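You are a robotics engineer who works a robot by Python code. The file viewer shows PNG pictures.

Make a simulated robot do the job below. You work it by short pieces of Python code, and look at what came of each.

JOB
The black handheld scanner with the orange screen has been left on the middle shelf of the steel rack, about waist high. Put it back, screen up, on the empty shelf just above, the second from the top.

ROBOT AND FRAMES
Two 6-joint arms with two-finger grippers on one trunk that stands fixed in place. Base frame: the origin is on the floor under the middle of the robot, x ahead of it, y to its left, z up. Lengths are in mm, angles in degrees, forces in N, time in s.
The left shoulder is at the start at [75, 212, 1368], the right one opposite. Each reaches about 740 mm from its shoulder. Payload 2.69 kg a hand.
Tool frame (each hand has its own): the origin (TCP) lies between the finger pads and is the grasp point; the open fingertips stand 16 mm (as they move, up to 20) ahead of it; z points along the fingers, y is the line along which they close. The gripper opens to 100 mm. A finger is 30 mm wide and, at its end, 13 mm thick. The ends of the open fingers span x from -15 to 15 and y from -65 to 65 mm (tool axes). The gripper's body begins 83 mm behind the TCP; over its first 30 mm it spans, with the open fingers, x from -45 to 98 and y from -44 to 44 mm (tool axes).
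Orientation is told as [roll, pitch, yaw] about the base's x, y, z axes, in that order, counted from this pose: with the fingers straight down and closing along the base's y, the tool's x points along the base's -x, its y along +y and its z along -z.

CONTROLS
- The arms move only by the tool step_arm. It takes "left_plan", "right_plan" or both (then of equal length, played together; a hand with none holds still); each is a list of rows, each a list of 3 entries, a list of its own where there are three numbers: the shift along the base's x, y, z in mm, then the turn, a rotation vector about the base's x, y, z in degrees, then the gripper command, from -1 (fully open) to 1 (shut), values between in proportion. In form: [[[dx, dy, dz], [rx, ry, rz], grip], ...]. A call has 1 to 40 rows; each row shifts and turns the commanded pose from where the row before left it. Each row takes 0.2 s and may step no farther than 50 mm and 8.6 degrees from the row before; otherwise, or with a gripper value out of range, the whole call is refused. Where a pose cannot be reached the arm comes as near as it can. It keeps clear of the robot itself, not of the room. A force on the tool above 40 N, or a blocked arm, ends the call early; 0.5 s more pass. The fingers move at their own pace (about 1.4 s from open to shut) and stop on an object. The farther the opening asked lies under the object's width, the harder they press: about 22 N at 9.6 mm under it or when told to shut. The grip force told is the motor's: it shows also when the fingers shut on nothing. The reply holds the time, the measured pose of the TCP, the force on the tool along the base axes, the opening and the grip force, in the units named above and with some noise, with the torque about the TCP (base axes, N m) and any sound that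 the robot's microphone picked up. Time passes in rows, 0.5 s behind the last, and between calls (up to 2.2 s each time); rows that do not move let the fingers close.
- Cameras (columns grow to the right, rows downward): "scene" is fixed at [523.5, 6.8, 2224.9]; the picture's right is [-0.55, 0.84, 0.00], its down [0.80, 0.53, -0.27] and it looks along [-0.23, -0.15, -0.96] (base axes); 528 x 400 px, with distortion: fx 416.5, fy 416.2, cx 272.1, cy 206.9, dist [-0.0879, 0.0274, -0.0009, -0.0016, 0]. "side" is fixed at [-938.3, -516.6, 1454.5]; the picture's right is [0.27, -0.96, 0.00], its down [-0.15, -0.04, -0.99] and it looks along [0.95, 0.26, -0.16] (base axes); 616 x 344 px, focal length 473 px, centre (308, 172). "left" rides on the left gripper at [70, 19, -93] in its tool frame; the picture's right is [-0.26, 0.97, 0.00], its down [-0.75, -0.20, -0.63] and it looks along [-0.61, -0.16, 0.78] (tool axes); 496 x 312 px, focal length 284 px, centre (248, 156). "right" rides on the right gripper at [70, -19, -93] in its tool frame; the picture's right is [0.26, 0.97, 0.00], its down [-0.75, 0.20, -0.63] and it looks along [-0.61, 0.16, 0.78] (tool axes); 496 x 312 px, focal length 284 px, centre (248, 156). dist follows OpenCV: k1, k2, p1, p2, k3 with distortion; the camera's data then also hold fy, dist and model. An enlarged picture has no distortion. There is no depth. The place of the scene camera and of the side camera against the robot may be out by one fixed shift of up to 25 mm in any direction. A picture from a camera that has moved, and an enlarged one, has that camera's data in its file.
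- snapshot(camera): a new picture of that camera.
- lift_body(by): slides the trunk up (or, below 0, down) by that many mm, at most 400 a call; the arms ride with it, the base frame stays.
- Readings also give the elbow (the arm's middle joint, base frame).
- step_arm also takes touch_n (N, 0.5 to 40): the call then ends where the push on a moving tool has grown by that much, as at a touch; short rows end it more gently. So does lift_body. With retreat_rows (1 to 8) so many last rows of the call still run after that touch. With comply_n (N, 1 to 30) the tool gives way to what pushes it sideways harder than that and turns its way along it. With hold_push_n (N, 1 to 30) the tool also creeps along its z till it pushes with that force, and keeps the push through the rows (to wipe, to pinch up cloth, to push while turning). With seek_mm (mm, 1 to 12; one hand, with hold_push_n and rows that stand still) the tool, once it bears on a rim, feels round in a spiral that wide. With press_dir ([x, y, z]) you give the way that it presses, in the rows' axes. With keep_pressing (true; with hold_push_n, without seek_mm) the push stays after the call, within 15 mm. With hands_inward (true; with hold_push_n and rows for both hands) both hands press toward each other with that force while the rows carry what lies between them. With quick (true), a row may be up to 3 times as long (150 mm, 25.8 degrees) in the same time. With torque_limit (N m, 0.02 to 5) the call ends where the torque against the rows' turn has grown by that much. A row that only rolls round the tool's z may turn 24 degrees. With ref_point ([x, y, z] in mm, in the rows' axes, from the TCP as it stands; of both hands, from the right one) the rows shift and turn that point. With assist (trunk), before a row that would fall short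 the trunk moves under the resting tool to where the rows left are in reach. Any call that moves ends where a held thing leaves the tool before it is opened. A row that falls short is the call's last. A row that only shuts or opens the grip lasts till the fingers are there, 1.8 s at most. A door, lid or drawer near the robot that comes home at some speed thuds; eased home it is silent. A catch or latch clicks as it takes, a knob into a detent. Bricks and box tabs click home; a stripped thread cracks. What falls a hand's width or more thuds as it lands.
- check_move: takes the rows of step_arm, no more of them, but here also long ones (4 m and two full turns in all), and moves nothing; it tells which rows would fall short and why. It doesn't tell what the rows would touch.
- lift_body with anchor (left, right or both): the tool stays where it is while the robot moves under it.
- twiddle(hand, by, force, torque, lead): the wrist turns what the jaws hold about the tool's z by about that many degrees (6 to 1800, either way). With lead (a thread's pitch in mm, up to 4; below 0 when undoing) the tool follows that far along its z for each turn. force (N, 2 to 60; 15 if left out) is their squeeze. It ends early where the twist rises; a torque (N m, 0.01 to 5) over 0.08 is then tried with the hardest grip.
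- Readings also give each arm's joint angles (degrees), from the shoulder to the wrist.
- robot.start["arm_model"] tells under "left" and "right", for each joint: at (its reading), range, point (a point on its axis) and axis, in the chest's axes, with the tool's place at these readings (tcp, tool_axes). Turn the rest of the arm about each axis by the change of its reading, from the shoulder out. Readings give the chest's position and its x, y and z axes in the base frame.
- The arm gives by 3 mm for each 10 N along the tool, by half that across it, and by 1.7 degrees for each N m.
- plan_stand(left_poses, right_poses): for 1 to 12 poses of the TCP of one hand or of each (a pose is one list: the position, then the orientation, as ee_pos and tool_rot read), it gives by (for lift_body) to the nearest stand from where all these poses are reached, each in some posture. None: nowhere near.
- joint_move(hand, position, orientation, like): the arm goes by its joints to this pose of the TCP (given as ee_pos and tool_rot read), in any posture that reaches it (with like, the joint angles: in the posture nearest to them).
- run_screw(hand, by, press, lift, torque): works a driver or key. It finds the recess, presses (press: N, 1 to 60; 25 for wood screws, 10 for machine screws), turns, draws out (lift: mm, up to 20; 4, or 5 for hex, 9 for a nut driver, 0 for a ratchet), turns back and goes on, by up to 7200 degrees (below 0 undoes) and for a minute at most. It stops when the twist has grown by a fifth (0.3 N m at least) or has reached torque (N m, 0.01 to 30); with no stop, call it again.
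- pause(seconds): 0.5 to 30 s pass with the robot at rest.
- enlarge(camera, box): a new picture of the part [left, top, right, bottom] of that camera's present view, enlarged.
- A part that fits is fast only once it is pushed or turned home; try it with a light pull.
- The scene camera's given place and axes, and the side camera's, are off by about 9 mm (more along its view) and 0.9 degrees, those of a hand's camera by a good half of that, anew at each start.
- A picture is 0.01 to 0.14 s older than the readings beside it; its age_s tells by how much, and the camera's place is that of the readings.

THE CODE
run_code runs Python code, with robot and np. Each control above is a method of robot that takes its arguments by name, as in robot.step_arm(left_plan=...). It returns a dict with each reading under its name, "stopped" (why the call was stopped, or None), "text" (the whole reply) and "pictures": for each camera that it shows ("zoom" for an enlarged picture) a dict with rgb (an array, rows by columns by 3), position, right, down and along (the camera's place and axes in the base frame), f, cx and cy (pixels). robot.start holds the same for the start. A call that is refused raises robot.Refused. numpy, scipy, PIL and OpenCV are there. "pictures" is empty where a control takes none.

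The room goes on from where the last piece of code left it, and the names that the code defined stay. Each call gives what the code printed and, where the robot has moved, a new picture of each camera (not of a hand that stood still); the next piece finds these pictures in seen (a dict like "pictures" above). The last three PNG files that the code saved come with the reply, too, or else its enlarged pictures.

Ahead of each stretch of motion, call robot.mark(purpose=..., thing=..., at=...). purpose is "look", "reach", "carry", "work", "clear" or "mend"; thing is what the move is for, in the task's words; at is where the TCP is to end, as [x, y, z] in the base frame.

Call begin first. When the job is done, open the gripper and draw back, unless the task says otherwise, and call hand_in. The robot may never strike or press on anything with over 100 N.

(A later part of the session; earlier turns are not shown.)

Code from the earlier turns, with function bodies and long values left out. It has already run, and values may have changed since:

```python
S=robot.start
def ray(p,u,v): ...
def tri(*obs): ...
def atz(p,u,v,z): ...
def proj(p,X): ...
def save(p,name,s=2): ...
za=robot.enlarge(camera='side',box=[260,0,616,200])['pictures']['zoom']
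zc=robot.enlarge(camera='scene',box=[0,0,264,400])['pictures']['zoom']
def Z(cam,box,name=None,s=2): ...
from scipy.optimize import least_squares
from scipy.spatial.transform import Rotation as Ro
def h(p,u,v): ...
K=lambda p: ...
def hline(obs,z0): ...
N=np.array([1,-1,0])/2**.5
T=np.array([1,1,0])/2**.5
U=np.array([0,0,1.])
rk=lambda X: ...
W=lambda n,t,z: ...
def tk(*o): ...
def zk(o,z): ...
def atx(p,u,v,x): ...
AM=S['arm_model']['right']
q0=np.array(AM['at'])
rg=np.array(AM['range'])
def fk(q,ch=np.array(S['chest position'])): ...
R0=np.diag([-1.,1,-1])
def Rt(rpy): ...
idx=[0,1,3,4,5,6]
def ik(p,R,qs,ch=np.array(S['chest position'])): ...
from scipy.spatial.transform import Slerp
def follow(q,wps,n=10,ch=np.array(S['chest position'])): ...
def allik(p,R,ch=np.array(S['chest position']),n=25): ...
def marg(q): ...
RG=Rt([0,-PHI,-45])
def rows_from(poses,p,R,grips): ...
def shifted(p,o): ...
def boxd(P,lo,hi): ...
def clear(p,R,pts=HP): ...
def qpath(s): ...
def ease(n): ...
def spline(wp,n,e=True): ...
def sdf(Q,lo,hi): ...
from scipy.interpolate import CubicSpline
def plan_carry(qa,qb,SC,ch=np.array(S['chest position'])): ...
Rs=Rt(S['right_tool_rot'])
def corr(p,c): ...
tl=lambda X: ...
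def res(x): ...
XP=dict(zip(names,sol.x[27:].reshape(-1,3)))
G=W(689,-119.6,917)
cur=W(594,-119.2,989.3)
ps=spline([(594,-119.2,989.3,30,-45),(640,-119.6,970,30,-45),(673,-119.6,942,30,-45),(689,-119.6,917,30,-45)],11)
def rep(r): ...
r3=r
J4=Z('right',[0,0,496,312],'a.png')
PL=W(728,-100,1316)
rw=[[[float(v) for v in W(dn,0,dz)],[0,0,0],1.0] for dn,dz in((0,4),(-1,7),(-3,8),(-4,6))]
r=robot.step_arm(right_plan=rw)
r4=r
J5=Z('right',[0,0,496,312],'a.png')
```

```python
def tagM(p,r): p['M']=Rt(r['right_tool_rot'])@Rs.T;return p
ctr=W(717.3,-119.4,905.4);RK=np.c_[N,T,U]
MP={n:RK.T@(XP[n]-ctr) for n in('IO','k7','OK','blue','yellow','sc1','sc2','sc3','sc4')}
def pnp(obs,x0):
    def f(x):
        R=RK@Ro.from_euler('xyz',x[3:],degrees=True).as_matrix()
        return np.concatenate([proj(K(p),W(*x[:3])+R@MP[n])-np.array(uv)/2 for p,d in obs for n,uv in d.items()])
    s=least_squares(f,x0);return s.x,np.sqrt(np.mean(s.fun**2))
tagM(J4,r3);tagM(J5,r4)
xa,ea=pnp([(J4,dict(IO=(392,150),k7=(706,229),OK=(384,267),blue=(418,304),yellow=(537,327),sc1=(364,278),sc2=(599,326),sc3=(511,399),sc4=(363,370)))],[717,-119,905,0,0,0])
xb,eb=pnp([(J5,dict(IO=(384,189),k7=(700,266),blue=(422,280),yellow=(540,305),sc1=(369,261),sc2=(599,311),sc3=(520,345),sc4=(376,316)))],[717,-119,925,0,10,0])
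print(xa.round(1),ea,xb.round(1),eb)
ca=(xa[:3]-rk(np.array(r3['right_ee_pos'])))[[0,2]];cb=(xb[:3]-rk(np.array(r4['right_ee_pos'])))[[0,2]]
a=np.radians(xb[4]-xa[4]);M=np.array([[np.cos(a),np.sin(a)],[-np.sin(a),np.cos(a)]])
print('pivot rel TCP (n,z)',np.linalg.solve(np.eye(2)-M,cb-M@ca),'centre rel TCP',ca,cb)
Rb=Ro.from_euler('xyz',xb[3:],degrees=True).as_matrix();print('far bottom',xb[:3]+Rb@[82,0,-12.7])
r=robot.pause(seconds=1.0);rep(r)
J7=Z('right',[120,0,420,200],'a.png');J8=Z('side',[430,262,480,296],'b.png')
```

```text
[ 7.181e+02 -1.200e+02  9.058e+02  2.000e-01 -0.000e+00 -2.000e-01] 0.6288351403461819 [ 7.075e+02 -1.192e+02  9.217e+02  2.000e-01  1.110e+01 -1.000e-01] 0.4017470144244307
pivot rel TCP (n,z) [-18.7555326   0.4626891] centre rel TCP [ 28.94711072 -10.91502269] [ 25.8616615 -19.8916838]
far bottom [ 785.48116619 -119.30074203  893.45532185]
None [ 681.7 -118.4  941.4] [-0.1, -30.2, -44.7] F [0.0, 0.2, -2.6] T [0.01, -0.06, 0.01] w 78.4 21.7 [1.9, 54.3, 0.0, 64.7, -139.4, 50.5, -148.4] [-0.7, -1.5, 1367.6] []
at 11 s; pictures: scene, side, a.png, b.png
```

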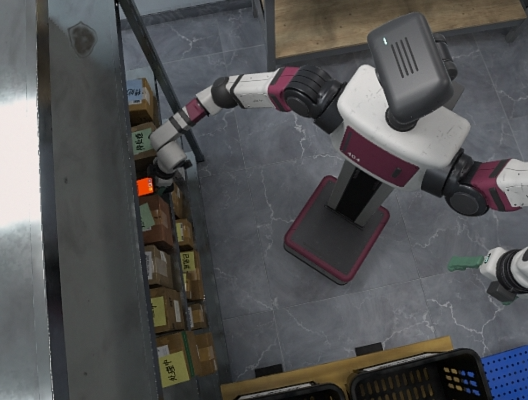

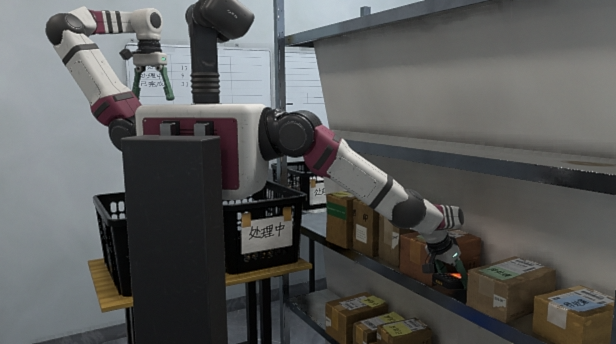

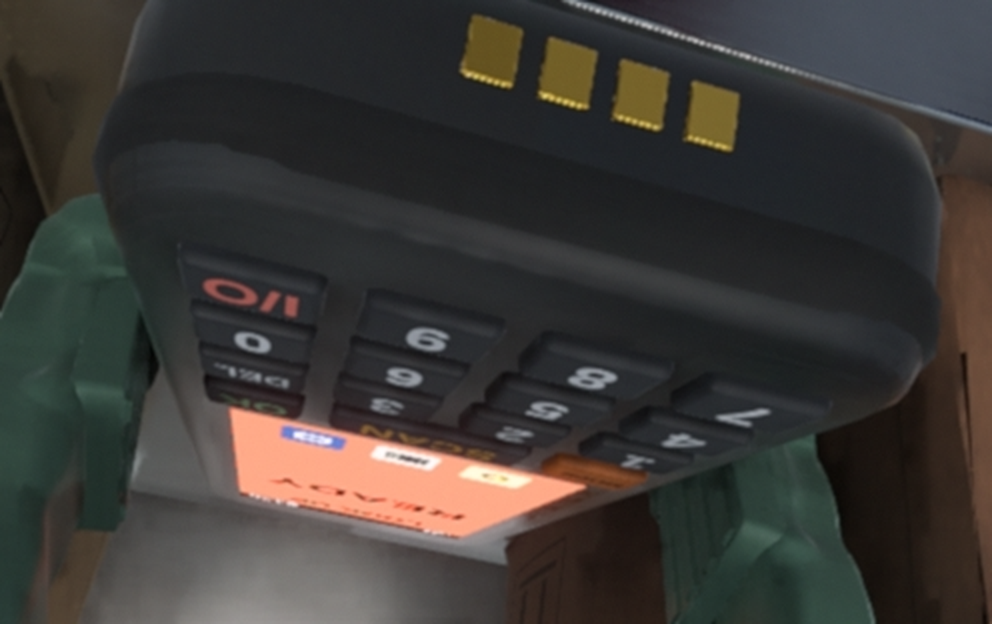

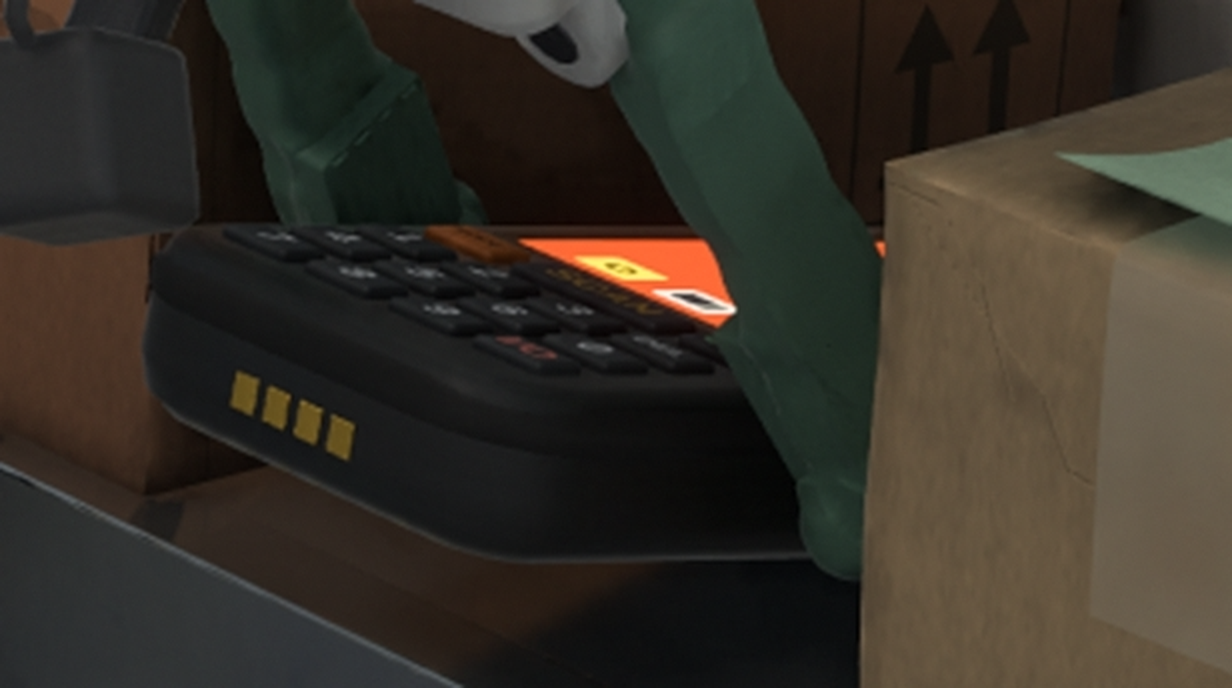

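```python
qn=np.array(r['right_joint angles'])
for phi in(0,5,10):
    for n in(655,670,690):
        q,e=ik(W(n,-119.5,915),Rt([0,-phi,-45]),[14,52,0,41,-129,59,-168]);print('grasp',phi,n,q.round(),round(e,1))
for phi in(0,5,10):
    for yaw in(-45,-60,-75):
        for t in(-200,-150,-100,-50):
            R=Rt([0,-phi,yaw]);p=W(738,t,1314)
            a,ea=ik(p,R,[51,82,0,50,-129,110,-169]);b,eb=ik(p,R,[-24,126,0,66,-59,54,-157])
            print('place',phi,yaw,t,a.round(),round(ea),round(marg(a)),'|',b.round(),round(eb),round(marg(b)))
```

```text
grasp 0 655 [  23.   51.    0.   25. -128.   70. -178.] 0.0
grasp 0 670 [  36.   51.    0.    1. -130.   62. -190.] 0.8
grasp 0 690 [  36.   51.    0.    1. -130.   60. -190.] 13.9
grasp 5 655 [  16.   52.    0.   37. -128.   67. -171.] 0.0
grasp 5 670 [  22.   51.    0.   27. -128.   65. -177.] 0.0
grasp 5 690 [  36.   50.    0.    1. -129.   56. -191.] 2.5
grasp 10 655 [  11.   52.    0.   46. -128.   64. -166.] 0.0
grasp 10 670 [  16.   52.    0.   38. -128.   63. -170.] 0.0
grasp 10 690 [  23.   51.    0.   24. -129.   59. -178.] 0.0
place 0 -45 -200 [  81.   82.    0.    6. -164.  103. -198.] 21 -26 | [ -82.  135.    0.   11.    2.   91. -196.] 35 -24
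place 0 -45 -150 [  84.   77.    0.    7. -165.  105. -193.] 15 -21 | [ -81.  140.    0.   11.    3.   92. -191.] 30 -19
place 0 -45 -100 [  86.   72.    0.    7. -166.  106. -187.] 13 -15 | [ -80.  145.    0.   12.    4.   92. -186.] 29 -14
place 0 -45 -50 [  87.   67.    0.    7. -166.  106. -182.] 13 -10 | [ -79.  150.    0.   12.    5.   91. -181.] 31 -13
place 0 -60 -200 [  81.   82.    0.    6. -164.  103. -183.] 21 -11 | [ -82.  135.    0.   11.    2.   91. -181.] 34 -16
place 0 -60 -150 [  84.   77.    0.    7. -165.  105. -178.] 15 -6 | [ -81.  140.    0.   11.    3.   92. -176.] 30 -15
place 0 -60 -100 [  86.   72.    0.    7. -166.  106. -172.] 13 -2 | [ -80.  145.    0.   12.    4.   92. -171.] 29 -14
place 0 -60 -50 [  87.   67.    0.    7. -166.  106. -167.] 13 -2 | [ -79.  150.    0.   12.    5.   91. -166.] 31 -13
place 0 -75 -200 [  81.   82.    0.    6. -164.  104. -168.] 21 0 | [ -82.  135.    0.   11.    2.   91. -166.] 34 -16
place 0 -75 -150 [  84.   77.    0.    7. -165.  105. -163.] 15 -1 | [ -81.  140.    0.   11.    3.   92. -161.] 30 -15
place 0 -75 -100 [  86.   72.    0.    7. -166.  106. -157.] 13 -2 | [ -80.  145.    0.   12.    4.   92. -156.] 29 -14
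place 0 -75 -50 [  87.   67.    0.    7. -166.  106. -152.] 13 -2 | [ -79.  150.    0.   12.    5.   91. -151.] 31 -13
place 5 -45 -200 [  81.   82.    0.    6. -162.  101. -198.] 9 -26 | [ -82.  135.    0.   11.    3.   89. -196.] 22 -24
place 5 -45 -150 [  84.   77.    0.    7. -164.  103. -193.] 3 -21 | [ -81.  140.    0.   11.    3.   89. -191.] 18 -19
place 5 -45 -100 [  86.   72.    0.    7. -165.  103. -187.] 0 -15 | [ -80.  145.    0.   12.    4.   89. -186.] 17 -14
place 5 -45 -50 [  88.   67.    0.    7. -166.  103. -182.] 1 -10 | [ -79.  150.    0.   12.    5.   89. -180.] 19 -13
place 5 -60 -200 [  81.   82.    0.    6. -164.  101. -183.] 9 -11 | [ -82.  135.    0.   11.    2.   89. -181.] 22 -16
place 5 -60 -150 [  84.   77.    0.    7. -166.  103. -177.] 3 -5 | [ -81.  140.    0.   11.    2.   89. -175.] 18 -15
place 5 -60 -100 [  86.   72.    0.    7. -167.  104. -172.] 1 -3 | [ -80.  146.    0.   12.    3.   90. -170.] 18 -14
place 5 -60 -50 [  88.   66.    0.    8. -168.  104. -167.] 1 -4 | [ -79.  151.    0.   12.    3.   89. -165.] 20 -13
place 5 -75 -200 [  82.   82.    0.    7. -165.  101. -168.] 9 -1 | [ -82.  136.    0.   11.    0.   89. -165.] 23 -16
place 5 -75 -150 [  84.   76.    0.    7. -167.  103. -162.] 4 -3 | [ -81.  141.    0.   11.    1.   90. -160.] 19 -15
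place 5 -75 -100 [  86.   71.    0.    8. -168.  104. -157.] 2 -4 | [ -80.  146.    0.   11.    1.   90. -155.] 19 -14
place 5 -75 -50 [  88.   66.    0.    8. -169.  104. -151.] 3 -5 | [ -79.  151.    0.   12.    2.   89. -150.] 22 -13
place 10 -45 -200 [  69.   84.    0.   17. -150.  103. -194.] 0 -22 | [ -82.  135.    0.   11.    4.   86. -196.] 10 -24
place 10 -45 -150 [  65.   80.    0.   28. -145.  108. -185.] 0 -13 | [ -81.  140.    0.   12.    4.   87. -191.] 6 -19
place 10 -45 -100 [  67.   75.    0.   32. -147.  111. -178.] 0 -6 | [ -80.  145.    0.   12.    4.   87. -186.] 4 -14
place 10 -45 -50 [  71.   69.    0.   33. -151.  111. -174.] 0 -2 | [ -79.  150.    0.   12.    4.   86. -180.] 7 -13
place 10 -60 -200 [  69.   83.    0.   19. -152.  105. -178.] 0 -6 | [ -81.  136.    0.   11.    1.   86. -180.] 10 -15
place 10 -60 -150 [  66.   79.    0.   29. -148.  109. -170.] 0 2 | [ -80.  141.    0.   11.    1.   87. -175.] 6 -14
place 10 -60 -100 [  68.   74.    0.   32. -151.  111. -164.] 0 4 | [ -80.  146.    0.   11.    1.   87. -170.] 6 -14
place 10 -60 -50 [  72.   68.    0.   32. -155.  112. -160.] 0 3 | [ -79.  151.    0.   12.    2.   87. -164.] 8 -13
place 10 -75 -200 [  71.   82.    0.   18. -157.  105. -164.] 0 7 | [ -81.  137.    0.   10.   -1.   87. -165.] 11 -15
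place 10 -75 -150 [  68.   78.    0.   27. -153.  110. -156.] 0 5 | [ -80.  142.    0.   11.   -1.   88. -159.] 8 -14
place 10 -75 -100 [  70.   72.    0.   31. -156.  112. -150.] 0 3 | [ -79.  147.    0.   11.   -1.   88. -154.] 9 -13
place 10 -75 -50 [  75.   66.    0.   29. -160.  112. -146.] 0 3 | [ -79.  152.    0.   11.   -0.   88. -149.] 12 -13
at 11 s; pictures: none, as the robot has not moved
```

```python
def fk2(q,ch=np.array(S['chest position'])):
    p,R,pts=fk(q,ch)
    Rr=np.eye(3)
    for i in range(4): Rr=Rr@Ro.from_rotvec(np.array(AM['axis'][i])*np.radians(q[i]-q0[i])).as_matrix()
    a=Rr@np.array(AM['axis'][4]);e=pts[4]+a*((pts[5]-pts[4])@a)
    return p,R,np.array([pts[3],pts[4],(pts[4]+e)/2,e,pts[5]])
toR=lambda Q:np.c_[Q@N,Q@T,Q[:,2]]
print(toR(fk2(qn)[2]).round())
YW=-53;PH2=4;RG2=Rt([0,-PH2,YW]);ax=np.array([np.cos(np.radians(YW)),np.sin(np.radians(YW)),0]);ay=np.cross(U,ax)
SD=W(652,-119.5,916.6);RSD=Rt([0,-30,YW]);cen=SD+ax*29;G2=cen-ax*17.5;G2[2]=915.5;print('centre',rk(cen),'G2',rk(G2))
qg,e=ik(G2,RG2,[14,52,0,41,-129,59,-168]);print(qg.round(1),e,toR(fk2(qg)[2]).round())
SC2=np.array([RG2.T@(ax*a+ay*b+U*c) for a in(-71,0,50,106) for b in(-38,38) for c in(-23,4)])
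HB=np.array([(x,y,z) for x in(-45,45) for y in(-44,44) for z in(-83,-120,-160)],float)
def plan2(qa,qb,mids,ta):
    m=len(mids);x0=np.array(mids,float)[:,idx].ravel();kn=np.linspace(0,1,m+2);us=np.linspace(0,1,37)
    def mk(x):
        Qm=np.zeros((m,7));Qm[:,idx]=x.reshape(m,6);return CubicSpline(kn,np.vstack([qa,Qm,qb]),bc_type='natural')
    def r(x):
        qs=mk(x)(us);out=[];ps=[];rv=[]
        for u,q in zip(us,qs):
            p,R,A=fk2(q);ps.append(p);rv.append(np.degrees(Ro.from_matrix(R@RG2.T).as_rotvec()))
            Q=toR(SC2@R.T+p);sh=((648,-700,1252),(900,900,1294))
            out.append(3*max(0,min(36,15+(1-u)*150)-sdf(Q,*sh).min()))
            out.append(3*max(0,35-sdf(toR(HB@R.T+p),*sh).min()))
            out.append(3*max(0,min(85,75+u*100)-sdf(toR(A),*sh).min()))
            out.append(3*max(0,min(28,10+u*60)-min(sdf(Q,(655,-53,796),(860,100,1020)).min(),sdf(Q,(648,-320,796),(850,-187,1000)).min())))
            w=np.clip((1080-p[2])/60,0,1)*np.clip((p@N-510)/40,0,1);out+=[2*w*(p@T-ta)]+list(1.0*w*rv[-1])
            out+=[5*max(0,q[1]-98),8*max(0,q[5]-111),5*max(0,q[3]-136),5*max(0,-169-q[6])]
        ps=np.array(ps);rv=np.array(rv)
        return np.r_[out,0.25*np.diff(ps,axis=0).ravel(),1.0*np.diff(ps,2,axis=0).ravel(),0.35*rv.ravel(),1.0*np.diff(qs,axis=0).ravel()]
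    s=least_squares(r,x0,max_nfev=30);return mk(s.x)
qa,_=ik(G2+W(-10,0,18),RG2,qg)
RP=Rt([0,-11,-60]);qb,e=ik(W(735,-150,1338),RP,[66,79,0,29,-148,109,-170]);print('qb',qb.round(1),e)
f=plan2(qa,qb,[[-2,60,0,72,-124,72,-150],[-8,80,0,98,-112,75,-125],[12,95,0,105,-95,95,-112],[32,98,0,100,-90,111,-115],[40,93,0,72,-108,111,-140]],G2@T)
cp=[]
for u in ease(24):
    q=f(u);p,R,A=fk2(q);cp.append((p,R));print(rk(p),Ro.from_matrix(R@R0).as_euler('xyz',degrees=True).round(0),q.round(0),np.round(clear(p,R,SC2)),round(sdf(toR(A),(648,-700,1252),(900,900,1294)).min()))
al=[(SD,RSD),(G2,RG2)]+cp+[(W(737,-150,1314),RP)]
print(robot.check_move(right_plan=rows_from(al,np.array(r['right_ee_pos']),Rt(r['right_tool_rot']),[1]*len(al)))['text'])
```

```text
[[ 390. -240. 1201.]
 [ 464. -231. 1169.]
 [ 534. -199. 1151.]
 [ 605. -166. 1134.]
 [ 579. -118. 1119.]]
centre [ 680.7 -123.5  916.6] G2 [ 663.4 -121.1  915.5]
[  20.7   51.5    0.    29.9 -128.6   67.  -167.1] 2.651575358889403e-13 [[ 436. -172. 1214.]
 [ 503. -188. 1173.]
 [ 579. -182. 1147.]
 [ 654. -176. 1121.]
 [ 649. -119. 1120.]]
qb [  69.8   79.5    0.    29.3 -151.6  111.4 -170.5] 4.2418084833597075e-13
[ 646.  -121.8  936.8] [  0.  -4. -53.] [  13.   55.    0.   47. -126.   73. -158.] [313. 719.  13.] 109
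[ 634.  -122.   941.5] [  0.  -4. -53.] [   9.   56.    0.   53. -125.   74. -155.] [308. 714.  13.] 105
[ 616.5 -121.7  948.3] [  0.  -4. -52.] [   4.   57.    0.   61. -123.   75. -150.] [301. 707.  15.] 101
[ 594.3 -120.9  958.4] [  0.  -4. -51.] [  -0.   59.    0.   70. -121.   76. -146.] [292. 698.  17.] 96
[ 569.9 -120.3  973.5] [  0.  -3. -50.] [  -5.   62.    0.   79. -119.   78. -140.] [278. 684.  19.] 92
[ 547.7 -120.2  995.6] [ -1.  -2. -49.] [  -9.   67.    0.   88. -115.   79. -135.] [257. 663.  21.] 87
[ 530.8 -118.5 1025. ] [ -2.  -2. -49.] [ -11.   72.    0.   95. -111.   81. -129.] [228. 634.  25.] 84
[ 518.9 -111.8 1061.1] [ -3.  -1. -48.] [ -11.   79.    0.  101. -105.   83. -124.] [194. 599.  36.] 88
[ 511.   -98.  1104.6] [ -4.  -0. -48.] [  -8.   85.    0.  105.  -99.   87. -119.] [153. 557.  61.] 91
[ 504.8  -78.9 1156.7] [ -4.   1. -48.] [  -1.   90.    0.  107.  -92.   93. -115.] [106. 507. 108.] 113
[ 499.1  -62.  1213.2] [ -3.   1. -48.] [   8.   93.    0.  107.  -85.  100. -112.] [ 62. 452. 164.] 155
[ 495.7  -51.  1265.9] [ -2.   1. -48.] [  18.   96.    0.  106.  -79.  106. -110.] [ 42. 401. 218.] 201
[ 499.4  -44.7 1307. ] [  1.  -1. -48.] [  25.   97.    0.  103.  -76.  110. -111.] [ 40. 356. 262.] 227
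[ 513.3  -40.7 1337.4] [  5.  -3. -49.] [  30.   98.    0.   98.  -76.  111. -113.] [ 32. 317. 293.] 238
[ 538.4  -40.1 1359.1] [  9.  -7. -49.] [  34.   98.    0.   93.  -79.  111. -118.] [ 40. 286. 317.] 242
[ 573.   -45.7 1372.6] [ 11. -10. -50.] [  37.   97.    0.   86.  -85.  111. -125.] [ 57. 265. 331.] 238
[ 612.5  -58.3 1378.8] [ 12. -14. -51.] [  40.   95.    0.   78.  -93.  111. -133.] [ 61. 252. 332.] 228
[ 651.2  -76.6 1379.5] [ 12. -16. -53.] [  44.   92.    0.   69. -102.  111. -142.] [ 54. 246. 324.] 217
[ 684.2  -97.2 1376.7] [ 11. -18. -55.] [  48.   90.    0.   61. -112.  111. -149.] [ 45. 247. 319.] 206
[ 708.8 -116.3 1371. ] [  9. -18. -58.] [  53.   87.    0.   53. -122.  111. -155.] [ 30. 254. 317.] 198
[ 724.4 -131.3 1362.7] [  7. -17. -59.] [  58.   85.    0.   45. -131.  111. -160.] [ 24. 265. 310.] 192
[ 732.4 -141.3 1353.4] [  4. -15. -60.] [  63.   83.    0.   39. -140.  111. -165.] [ 19. 280. 302.] 188
[ 735.1 -147.1 1344.7] [  2. -13. -60.] [  67.   81.    0.   33. -146.  111. -168.] [ 14. 294. 295.] 186
[ 735. -150. 1338.] [  0. -11. -60.] [  70.   80.    0.   29. -152.  111. -171.] [ 11. 305. 290.] 186
every row is in reach
at 11 s; pictures: scene, side
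```

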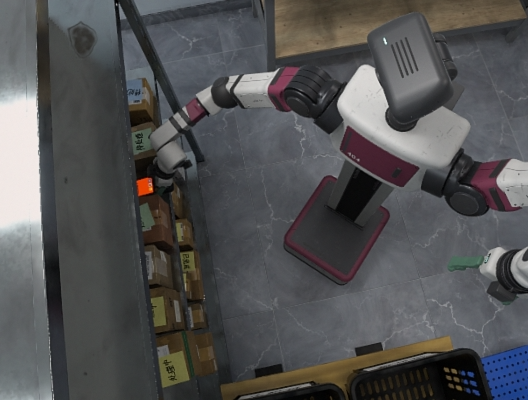

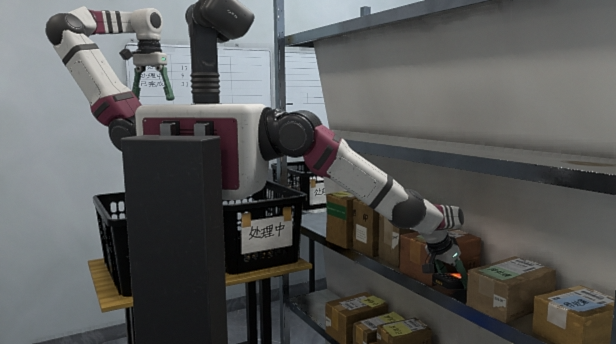

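```python
SD=W(657,-119.3,916.6)
cur=np.array(r['right_ee_pos'])
ps=spline([(*rk(cur),30,-45),(668,-119,933,30,-50),(659,-119.3,923,30,-52.6),(657,-119.3,916.6,30,-53)],7)
rw=rows_from(ps,cur,RG,[1]*len(ps))
robot.mark(purpose='mend',thing='black handheld scanner',at=[float(v) for v in SD])
r=robot.step_arm(right_plan=rw);rep(r)
if r['stopped'] is None and r['right_wrist_force'][2]>-1.5:
    r=robot.step_arm(right_plan=[[[0,0,0],[0,0,0],-0.8]]);rep(r)
r5=r
M1=tagM(Z('right',[0,0,496,312],'a.png'),r);M2=Z('side',[405,250,485,310],'b.png');M3=Z('scene',[130,155,200,210],'c.png')
```

```text
None [ 658.2 -118.8  916.3] [-0.2, -29.9, -52.7] F [0.6, 0.4, -0.2] T [-0.03, 0.05, 0.04] w 78.4 21.4 [0.2, 50.5, 0.0, 68.8, -149.1, 54.1, -134.6] [0.2, -0.2, 1367.8] []
None [ 658.4 -118.9  916.1] [-0.2, -29.9, -52.7] F [0.8, 0.8, -1.0] T [0.0, -0.02, 0.01] w 89.7 0.0 [0.2, 50.5, 0.0, 68.8, -149.2, 54.1, -134.6] [0.4, -0.6, 1367.7] []
at 14 s; pictures: scene, right, side, a.png, b.png, c.png
```

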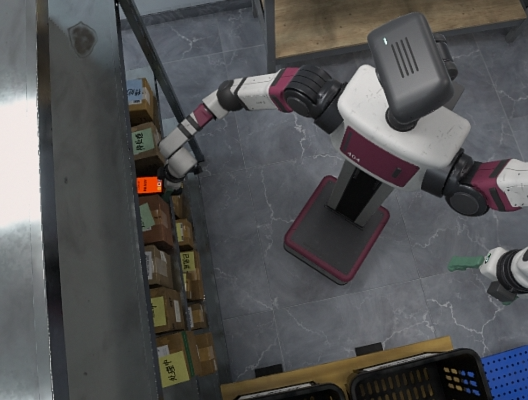

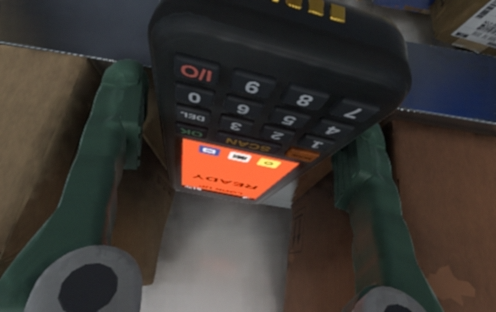

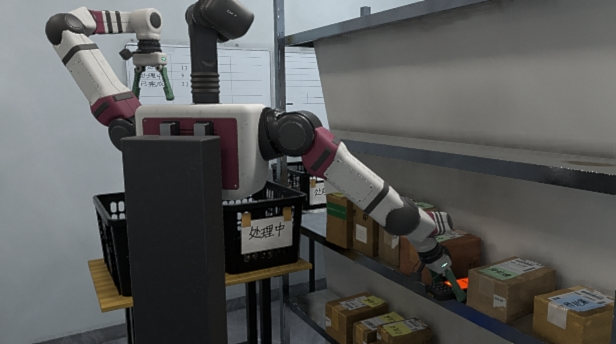

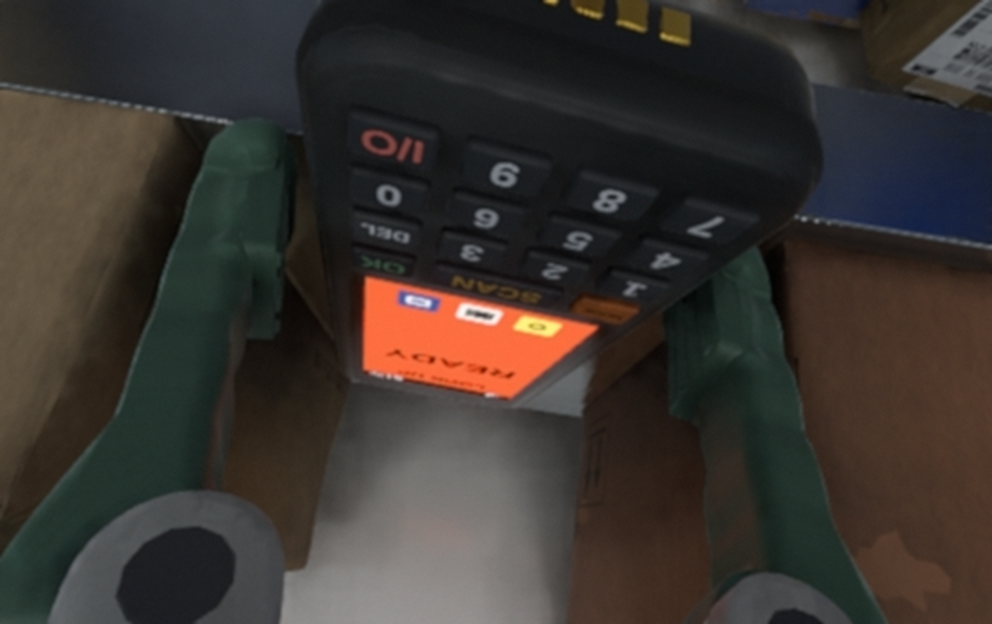

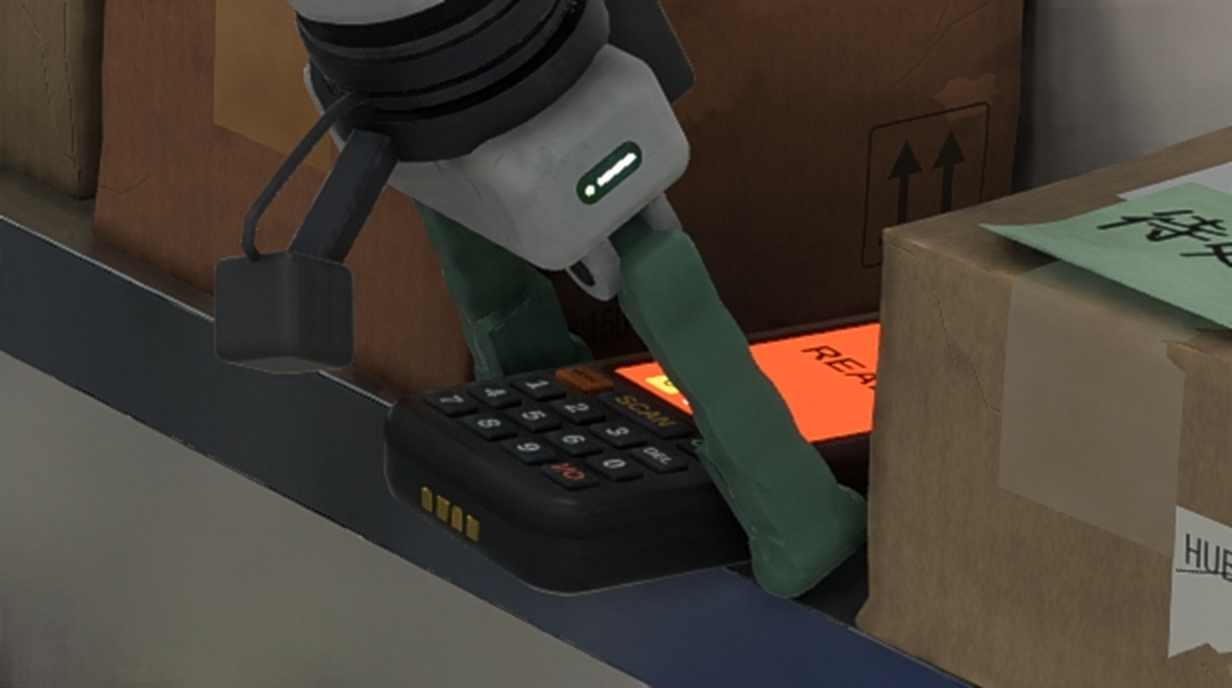

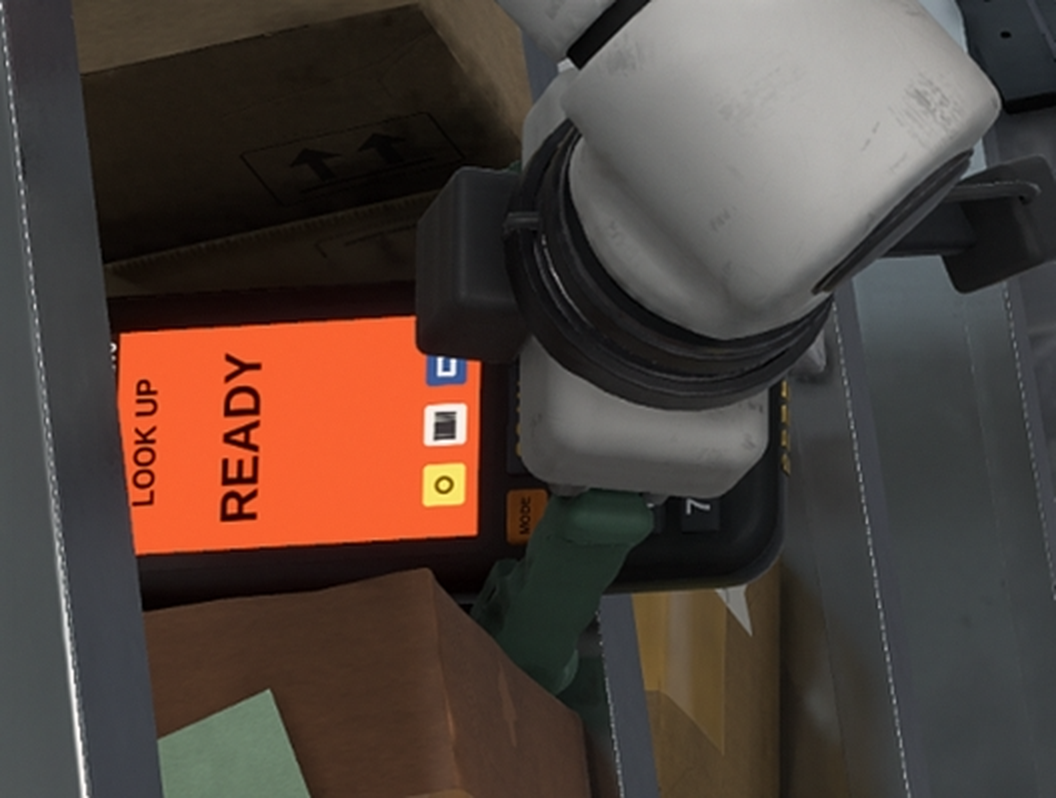

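```python
xc,ec=pnp([(M1,dict(IO=(393,146),k7=(707,225),OK=(384,265),blue=(419,301),yellow=(538,326),sc1=(364,275),sc2=(600,325),sc3=(511,399),sc4=(363,369)))],[687,-123,905,0,0,-8]);print(xc.round(1),ec)
YW=-45+xc[5];ax=np.array([np.cos(np.radians(YW)),np.sin(np.radians(YW)),0]);ay=np.cross(U,ax)
G2=W(xc[0],xc[1],915.3)-ax*18;PH2=4;YH=-53.0;RG2=Rt([0,-PH2,YH])
qg,e=ik(G2,RG2,qg);print(rk(G2),qg.round(1),e)
cur=np.array(r['right_ee_pos']);Rc=Rt(r['right_tool_rot']);sl=Slerp([0,1],Ro.from_matrix([Rc,RG2]))
ps=[(cur+(G2-cur)*s+U*1.0*np.sin(np.pi*s),sl(s).as_matrix()) for s in ease(9).clip(0,1)]
rw=rows_from(ps,cur,Rc,[-0.8]*len(ps))
ck=robot.check_move(right_plan=rw)['text'];print(ck)
if ck.startswith('every') and abs(YW-YH)<1.5:
    robot.mark(purpose='mend',thing='black handheld scanner',at=[float(v) for v in G2])
    r=robot.step_arm(right_plan=rw);rep(r)
    if r['stopped'] is None and np.linalg.norm(np.array(r['right_ee_pos'])-G2)<2.5 and np.linalg.norm(r['right_wrist_force'])<3:
        r=robot.step_arm(right_plan=[[[0,0,0],[0,0,0],1.0]]);rep(r)
    r6=r
    M4=tagM(Z('right',[0,0,496,312],'a.png'),r);M5=Z('side',[405,250,485,310],'b.png')
```

```text
[ 6.853e+02 -1.248e+02  9.046e+02  3.000e-01 -0.000e+00 -8.200e+00] 0.6559059492125234
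[ 667.4 -122.2  915.3] [  22.4   51.4    0.    26.6 -128.7   66.1 -169. ] 3.414806327569892e-13
every row is in reach
None [ 666.6 -122.8  917.4] [0.0, -4.3, -53.1] F [-0.2, -0.2, 0.7] T [-0.01, -0.03, 0.01] w 89.7 0.0 [21.4, 51.7, 0.0, 28.5, -128.5, 66.5, -167.9] [0.5, -0.6, 1367.8] []
None [ 666.  -123.   917.2] [0.0, -4.4, -53.0] F [0.5, -0.3, 0.6] T [-0.03, 0.01, -0.01] w 76.9 21.6 [21.3, 51.7, 0.0, 28.6, -128.5, 66.5, -168.0] [0.4, -0.3, 1367.8] []
at 17 s; pictures: scene, right, side, a.png, b.png
```

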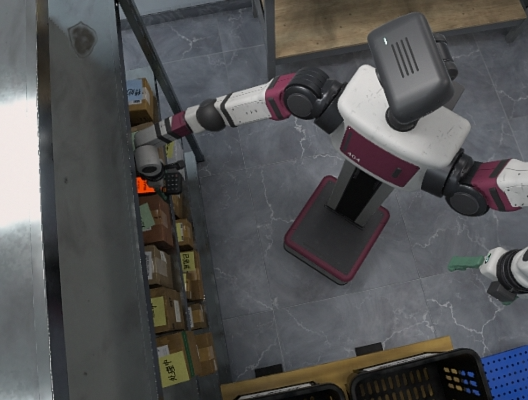

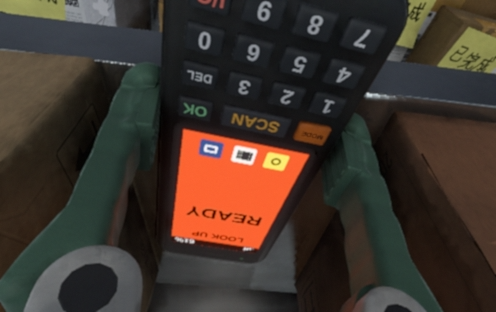

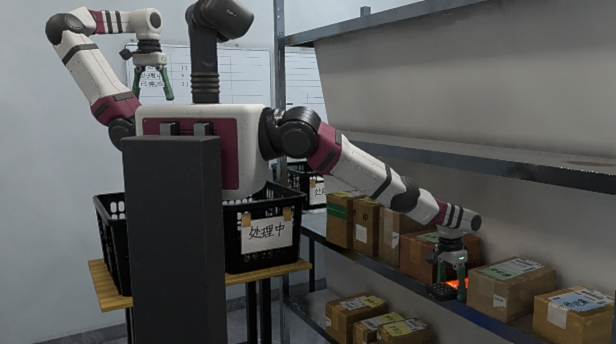

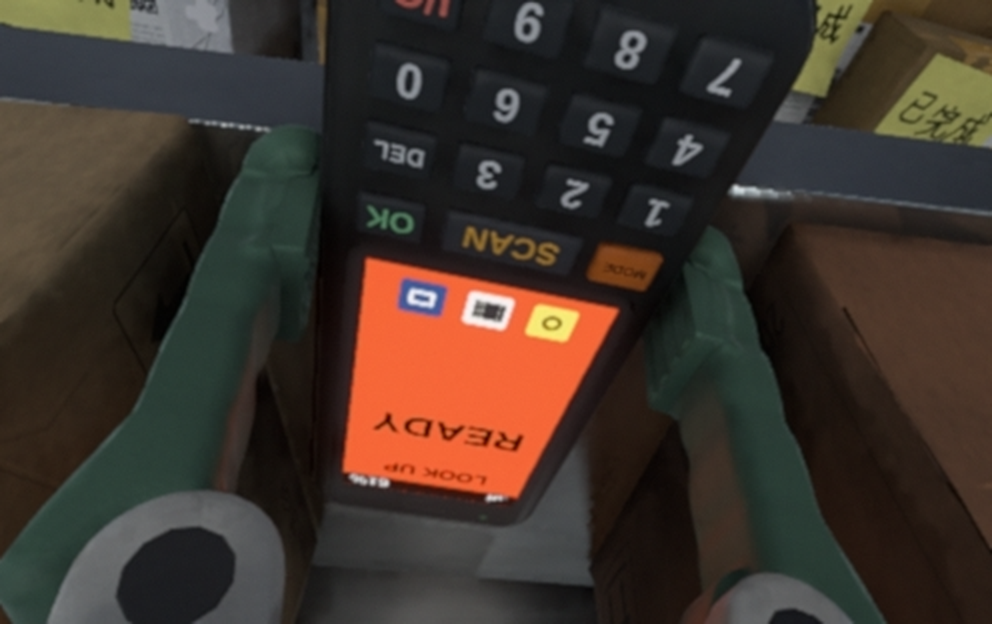

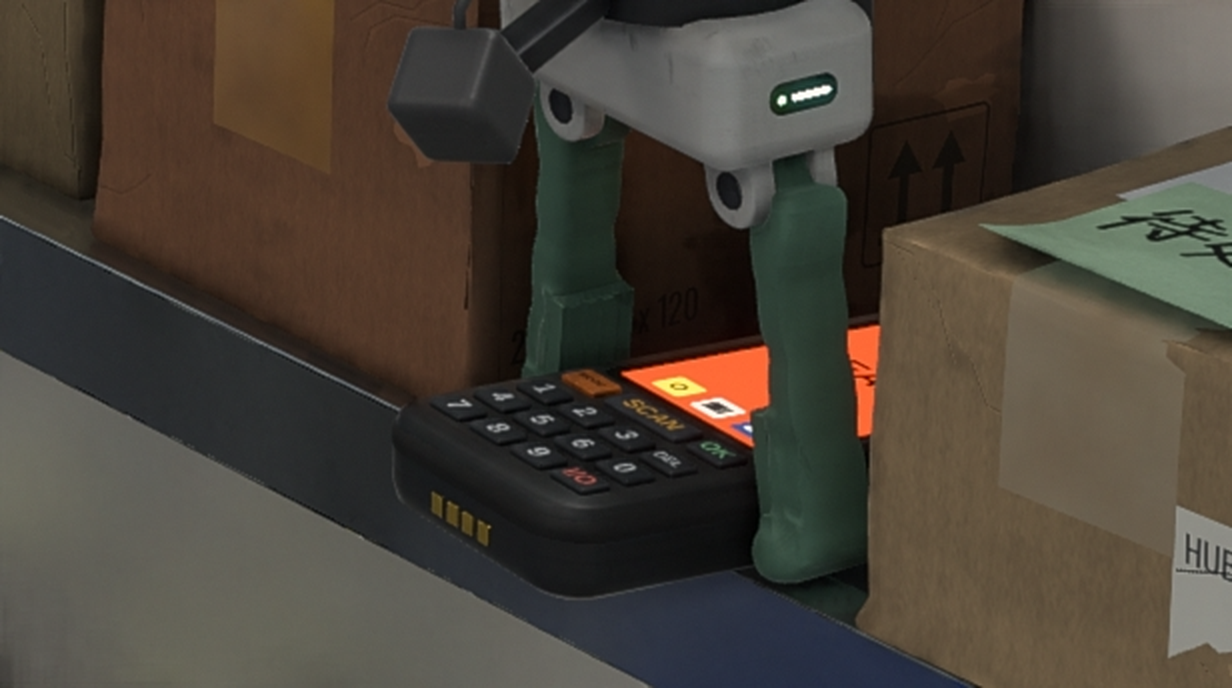

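```python
PL=W(738,-150,1316)
robot.mark(purpose='carry',thing='black handheld scanner',at=[float(v) for v in PL])
rw=[[[float(v) for v in W(dn,dt,dz)],[0,0,0],1.0] for dn,dt,dz in((0,0,4),(-2,0,7),(-5,0.5,7),(-6,0.5,5))]
r=robot.step_arm(right_plan=rw);rep(r);r7=r
M6=tagM(Z('right',[0,0,496,312],'a.png'),r);M7=Z('side',[405,250,485,310],'b.png')
```

```text
None [ 653.8 -123.7  939.8] [0.1, -4.3, -53.0] F [-0.4, 0.2, -2.8] T [0.05, 0.01, 0.02] w 76.9 21.8 [14.5, 54.7, 0.0, 43.9, -126.3, 72.6, -159.7] [-0.5, -1.9, 1367.6] []
at 18 s; pictures: scene, right, side, a.png, b.png
```

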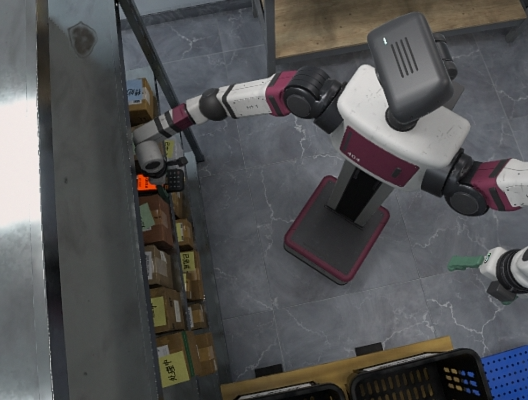

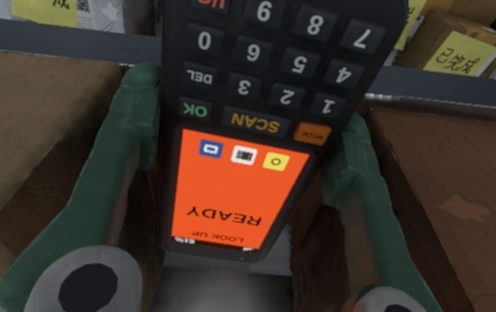

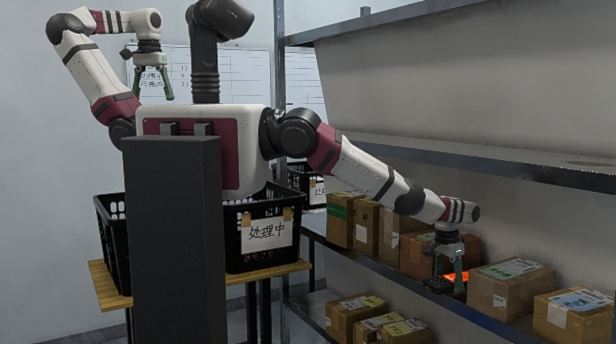

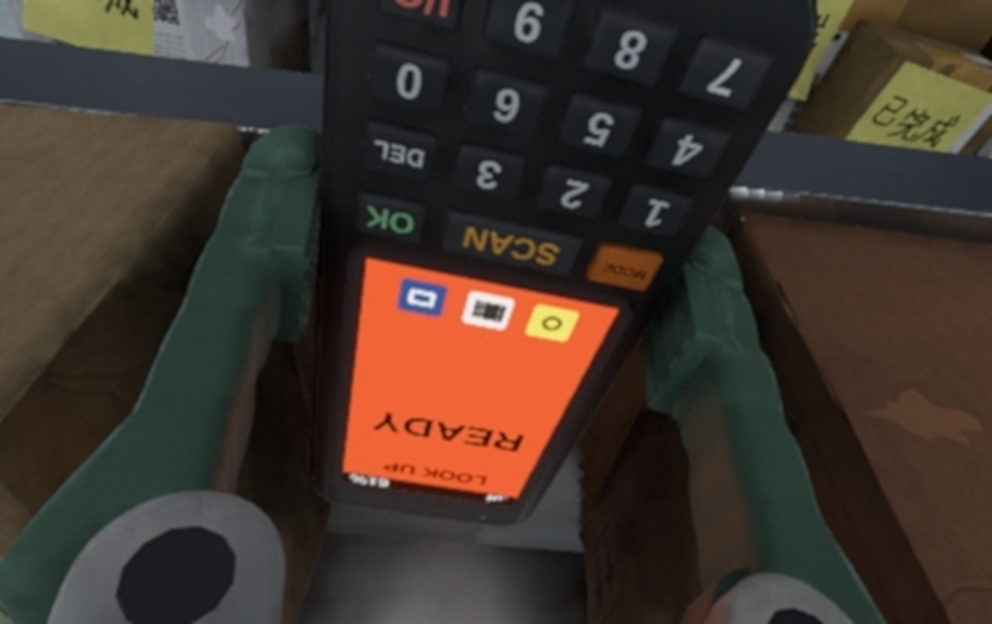

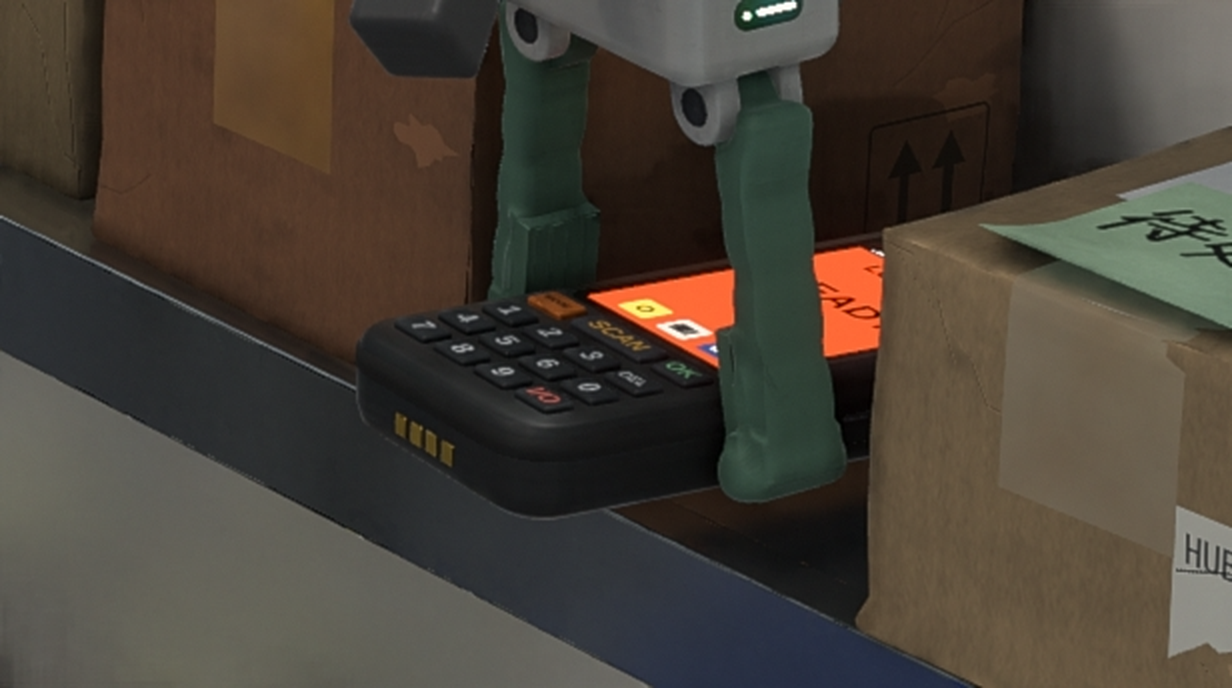

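```python
RH=Rt(r6['right_tool_rot'])
ring=[(cx+20*np.cos(a),cy+20*np.sin(a)) for cx,cy,a0 in((86,18,0),(-50,18,90),(-50,-18,180),(86,-18,270)) for a in np.radians(a0+np.array([0,45,90]))]
SC2=np.array([RH.T@(ax*a+ay*b+U*c) for a,b in ring+[(18,38),(18,-38)] for c in(-24.5,2)])
upT=RH.T@U
def best(yaw,qs,dz=0,inn=15):
    ch=np.array(S['chest position'])+[0,0,dz]
    def f(x):
        q=np.zeros(7);q[idx]=x;p,R,_=fk(q,ch);Q=toR(SC2@R.T+p);a=R@(RH.T@ax)
        return np.r_[np.degrees((R@upT)[:2]),p[2]-1320,3*max(0,650+inn-Q[:,0].min()),np.degrees(np.arctan2(a[1],a[0]))-yaw,
          5*np.maximum(0,(q-rg[:,1]+3)[idx]),5*np.maximum(0,(rg[:,0]+3-q)[idx]),5*max(0,24-q[3]),0.01*(p@T+120)]
    s=least_squares(f,np.array(qs,float)[idx]);q=np.zeros(7);q[idx]=s.x;p,R,_=fk(q,ch)
    return q,p,R,np.degrees(np.arccos((R@upT)[2]))
for dz in(0,15):
  for yaw in(-53,-60,-75,-90,-110,-125,-135):
    for qs in([66,79,0,29,-148,109,-165],[-50,136,0,45,-25,75,-165]):
        q,p,R,tilt=best(yaw,qs,dz);print(dz,yaw,q.round(),rk(p),Ro.from_matrix(R@R0).as_euler('xyz',degrees=True).round(1),round(tilt,1))
```

```text
0 -53 [  78.   67.    0.   24. -158.  111. -169.] [ 736.8  -47.2 1319.8] [  0.5  -7.4 -53.2] 3.0
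0 -53 [ -63.  144.    0.   31.  -11.   74. -169.] [ 736.1  -93.3 1319.6] [  1.7 -14.5 -57. ] 10.3
0 -60 [  76.   71.    0.   24. -157.  111. -166.] [ 737.2  -81.8 1319.8] [  0.5  -7.3 -59.8] 2.9
0 -60 [ -63.  141.    0.   30.  -11.   75. -169.] [ 736.2 -118.7 1319.8] [  2.8 -14.  -60.2] 10.0
0 -75 [  76.   71.    0.   24. -159.  111. -151.] [ 736.5  -85.5 1319.8] [  1.3  -7.2 -74.8] 3.1
0 -75 [ -63.  140.    0.   30.  -12.   76. -155.] [ 735.6 -130.2 1319.8] [  5.3 -13.2 -75. ] 10.3
0 -90 [  75.   73.    0.   24. -159.  112. -138.] [ 733.1 -105.  1319.7] [  2.   -6.5 -89.9] 2.9
0 -90 [ -63.  140.    0.   29.  -13.   77. -139.] [ 732.1 -133.7 1319.8] [  7.3 -11.4 -90.8] 10.0
0 -110 [  69.   82.    0.   24. -154.  112. -126.] [ 721.4 -185.  1319.6] [   2.8   -6.1 -109.9] 3.3
0 -110 [ -63.  140.    0.   29.  -15.   81. -119.] [ 720.  -136.4 1319.8] [   7.4   -7.5 -111.5] 8.0
0 -125 [  64.   86.    0.   24. -150.  112. -115.] [ 711.3 -220.7 1319.6] [   3.6   -5.6 -124.9] 3.8
0 -125 [ -63.  141.    0.   28.  -15.   84. -104.] [ 710.3 -137.1 1319.8] [   6.3   -5.3 -126.1] 6.4
0 -135 [  61.   89.    0.   24. -147.  112. -106.] [ 703.2 -242.5 1319.5] [   4.1   -5.1 -134.9] 4.1
0 -135 [ -63.  134.    0.   25.  -18.   87. -101.] [ 702.8 -196.  1319.9] [   5.9   -4.7 -135.2] 5.9
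15 -53 [  76.   67.    0.   24. -156.  110. -169.] [ 736.8  -49.5 1319.9] [  0.3  -6.4 -53.1] 2.1
15 -53 [ -63.  144.    0.   35.  -11.   71. -169.] [ 736.1  -91.5 1319.8] [  1.4 -14.5 -56.3] 10.2
15 -60 [  74.   71.    0.   24. -155.  110. -166.] [ 737.2  -82.3 1319.9] [  0.4  -6.4 -59.8] 2.0
15 -60 [ -63.  140.    0.   34.  -12.   72. -169.] [ 736.3 -122.4 1319.9] [  2.7 -13.8 -60.1] 9.8
15 -75 [  74.   71.    0.   24. -157.  110. -151.] [ 736.6  -85.7 1319.9] [  0.9  -6.4 -74.8] 2.2
15 -75 [ -63.  140.    0.   33.  -13.   72. -155.] [ 735.6 -132.9 1320. ] [  5.2 -13.  -75. ] 10.1
15 -90 [  74.   71.    0.   24. -158.  112. -136.] [ 733.   -89.4 1319.9] [  1.2  -5.8 -90. ] 1.8
15 -90 [ -63.  140.    0.   33.  -14.   74. -139.] [ 732.1 -136.4 1319.9] [  7.1 -11.2 -90.8] 9.8
15 -110 [  67.   80.    0.   24. -153.  112. -125.] [ 721.3 -172.6 1319.8] [   1.5   -5.2 -109.8] 1.7
15 -110 [ -63.  140.    0.   32.  -15.   78. -118.] [ 720.  -139.1 1319.9] [   7.1   -7.4 -111.4] 7.7
15 -125 [  63.   84.    0.   24. -149.  112. -113.] [ 711.2 -211.  1319.8] [   2.1   -5.  -124.8] 2.2
15 -125 [ -63.  140.    0.   32.  -15.   81. -103.] [ 710.3 -139.8 1319.9] [   6.    -5.3 -126. ] 6.1
15 -135 [  59.   87.    0.   24. -146.  112. -105.] [ 703.1 -233.8 1319.7] [   2.5   -4.8 -134.9] 2.5
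15 -135 [ -63.  134.    0.   29.  -18.   84. -100.] [ 702.9 -190.3 1320. ] [   5.3   -4.6 -135.2] 5.3
at 18 s; pictures: none, as the robot has not moved
```

```python
print('up shelf back',zk(h(za,300,450),1292),zk(h(za,700,490),1292),zk(h(za,1200,545),1292),'scene sees to',zk(h(zc,125,400),1292))
RG2=RH
cur=np.array(r7['right_ee_pos']);Rc=Rt(r7['right_tool_rot'])
qa,_=ik(cur,Rc,r7['right_joint angles'])
HV=W(720,-85,1347);RHV=Rt([1,-14,-57]);qb,e=ik(HV,RHV,[66,79,0,29,-148,109,-165]);print(qb.round(1),e)
for ph,t in((14,-100),(14,-120),(17,-100),(12,-100)):
  for n,z in((720,1347),(732,1342),(738,1338)):
    print(ph,t,n,z,ik(W(n,t,z),Rt([3,-ph,-58]),qb)[0].round(1))
```

```text
up shelf back [ 863.4  714.  1292. ] [ 885.9   68.2 1292. ] [ 875.5 -393.7 1292. ] scene sees to [ 846.3   15.5 1292. ]
[  64.2   75.9    0.    46.7 -143.2  117.4 -159. ] 3.5454517841516716e-13
14 -100 720 1347 [  61.6   78.8    0.    46.3 -138.5  115.6 -158.7]
14 -100 732 1342 [  64.5   77.2    0.    41.3 -142.7  113.2 -161.8]
14 -100 738 1338 [  65.8   76.5    0.    38.6 -144.5  111.6 -163.2]
14 -120 720 1347 [  59.7   81.3    0.    45.2 -136.3  114.5 -160.7]
14 -120 732 1342 [  63.    79.6    0.    40.1 -140.9  112.3 -163.9]
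14 -120 738 1338 [  64.4   78.8    0.    37.4 -142.9  110.8 -165.3]
17 -100 720 1347 [  57.8   80.1    0.    51.3 -134.9  114.  -155.7]
17 -100 732 1342 [  60.3   78.5    0.    46.8 -138.8  112.  -158.6]
17 -100 738 1338 [  61.3   77.7    0.    44.5 -140.4  110.7 -159.9]
12 -100 720 1347 [  64.4   77.9    0.    42.7 -141.1  116.4 -160.8]
12 -100 732 1342 [  67.7   76.4    0.    37.1 -145.7  113.6 -164. ]
12 -100 738 1338 [  69.2   75.6    0.    34.  -147.8  111.8 -165.5]
at 18 s; pictures: none, as the robot has not moved
```

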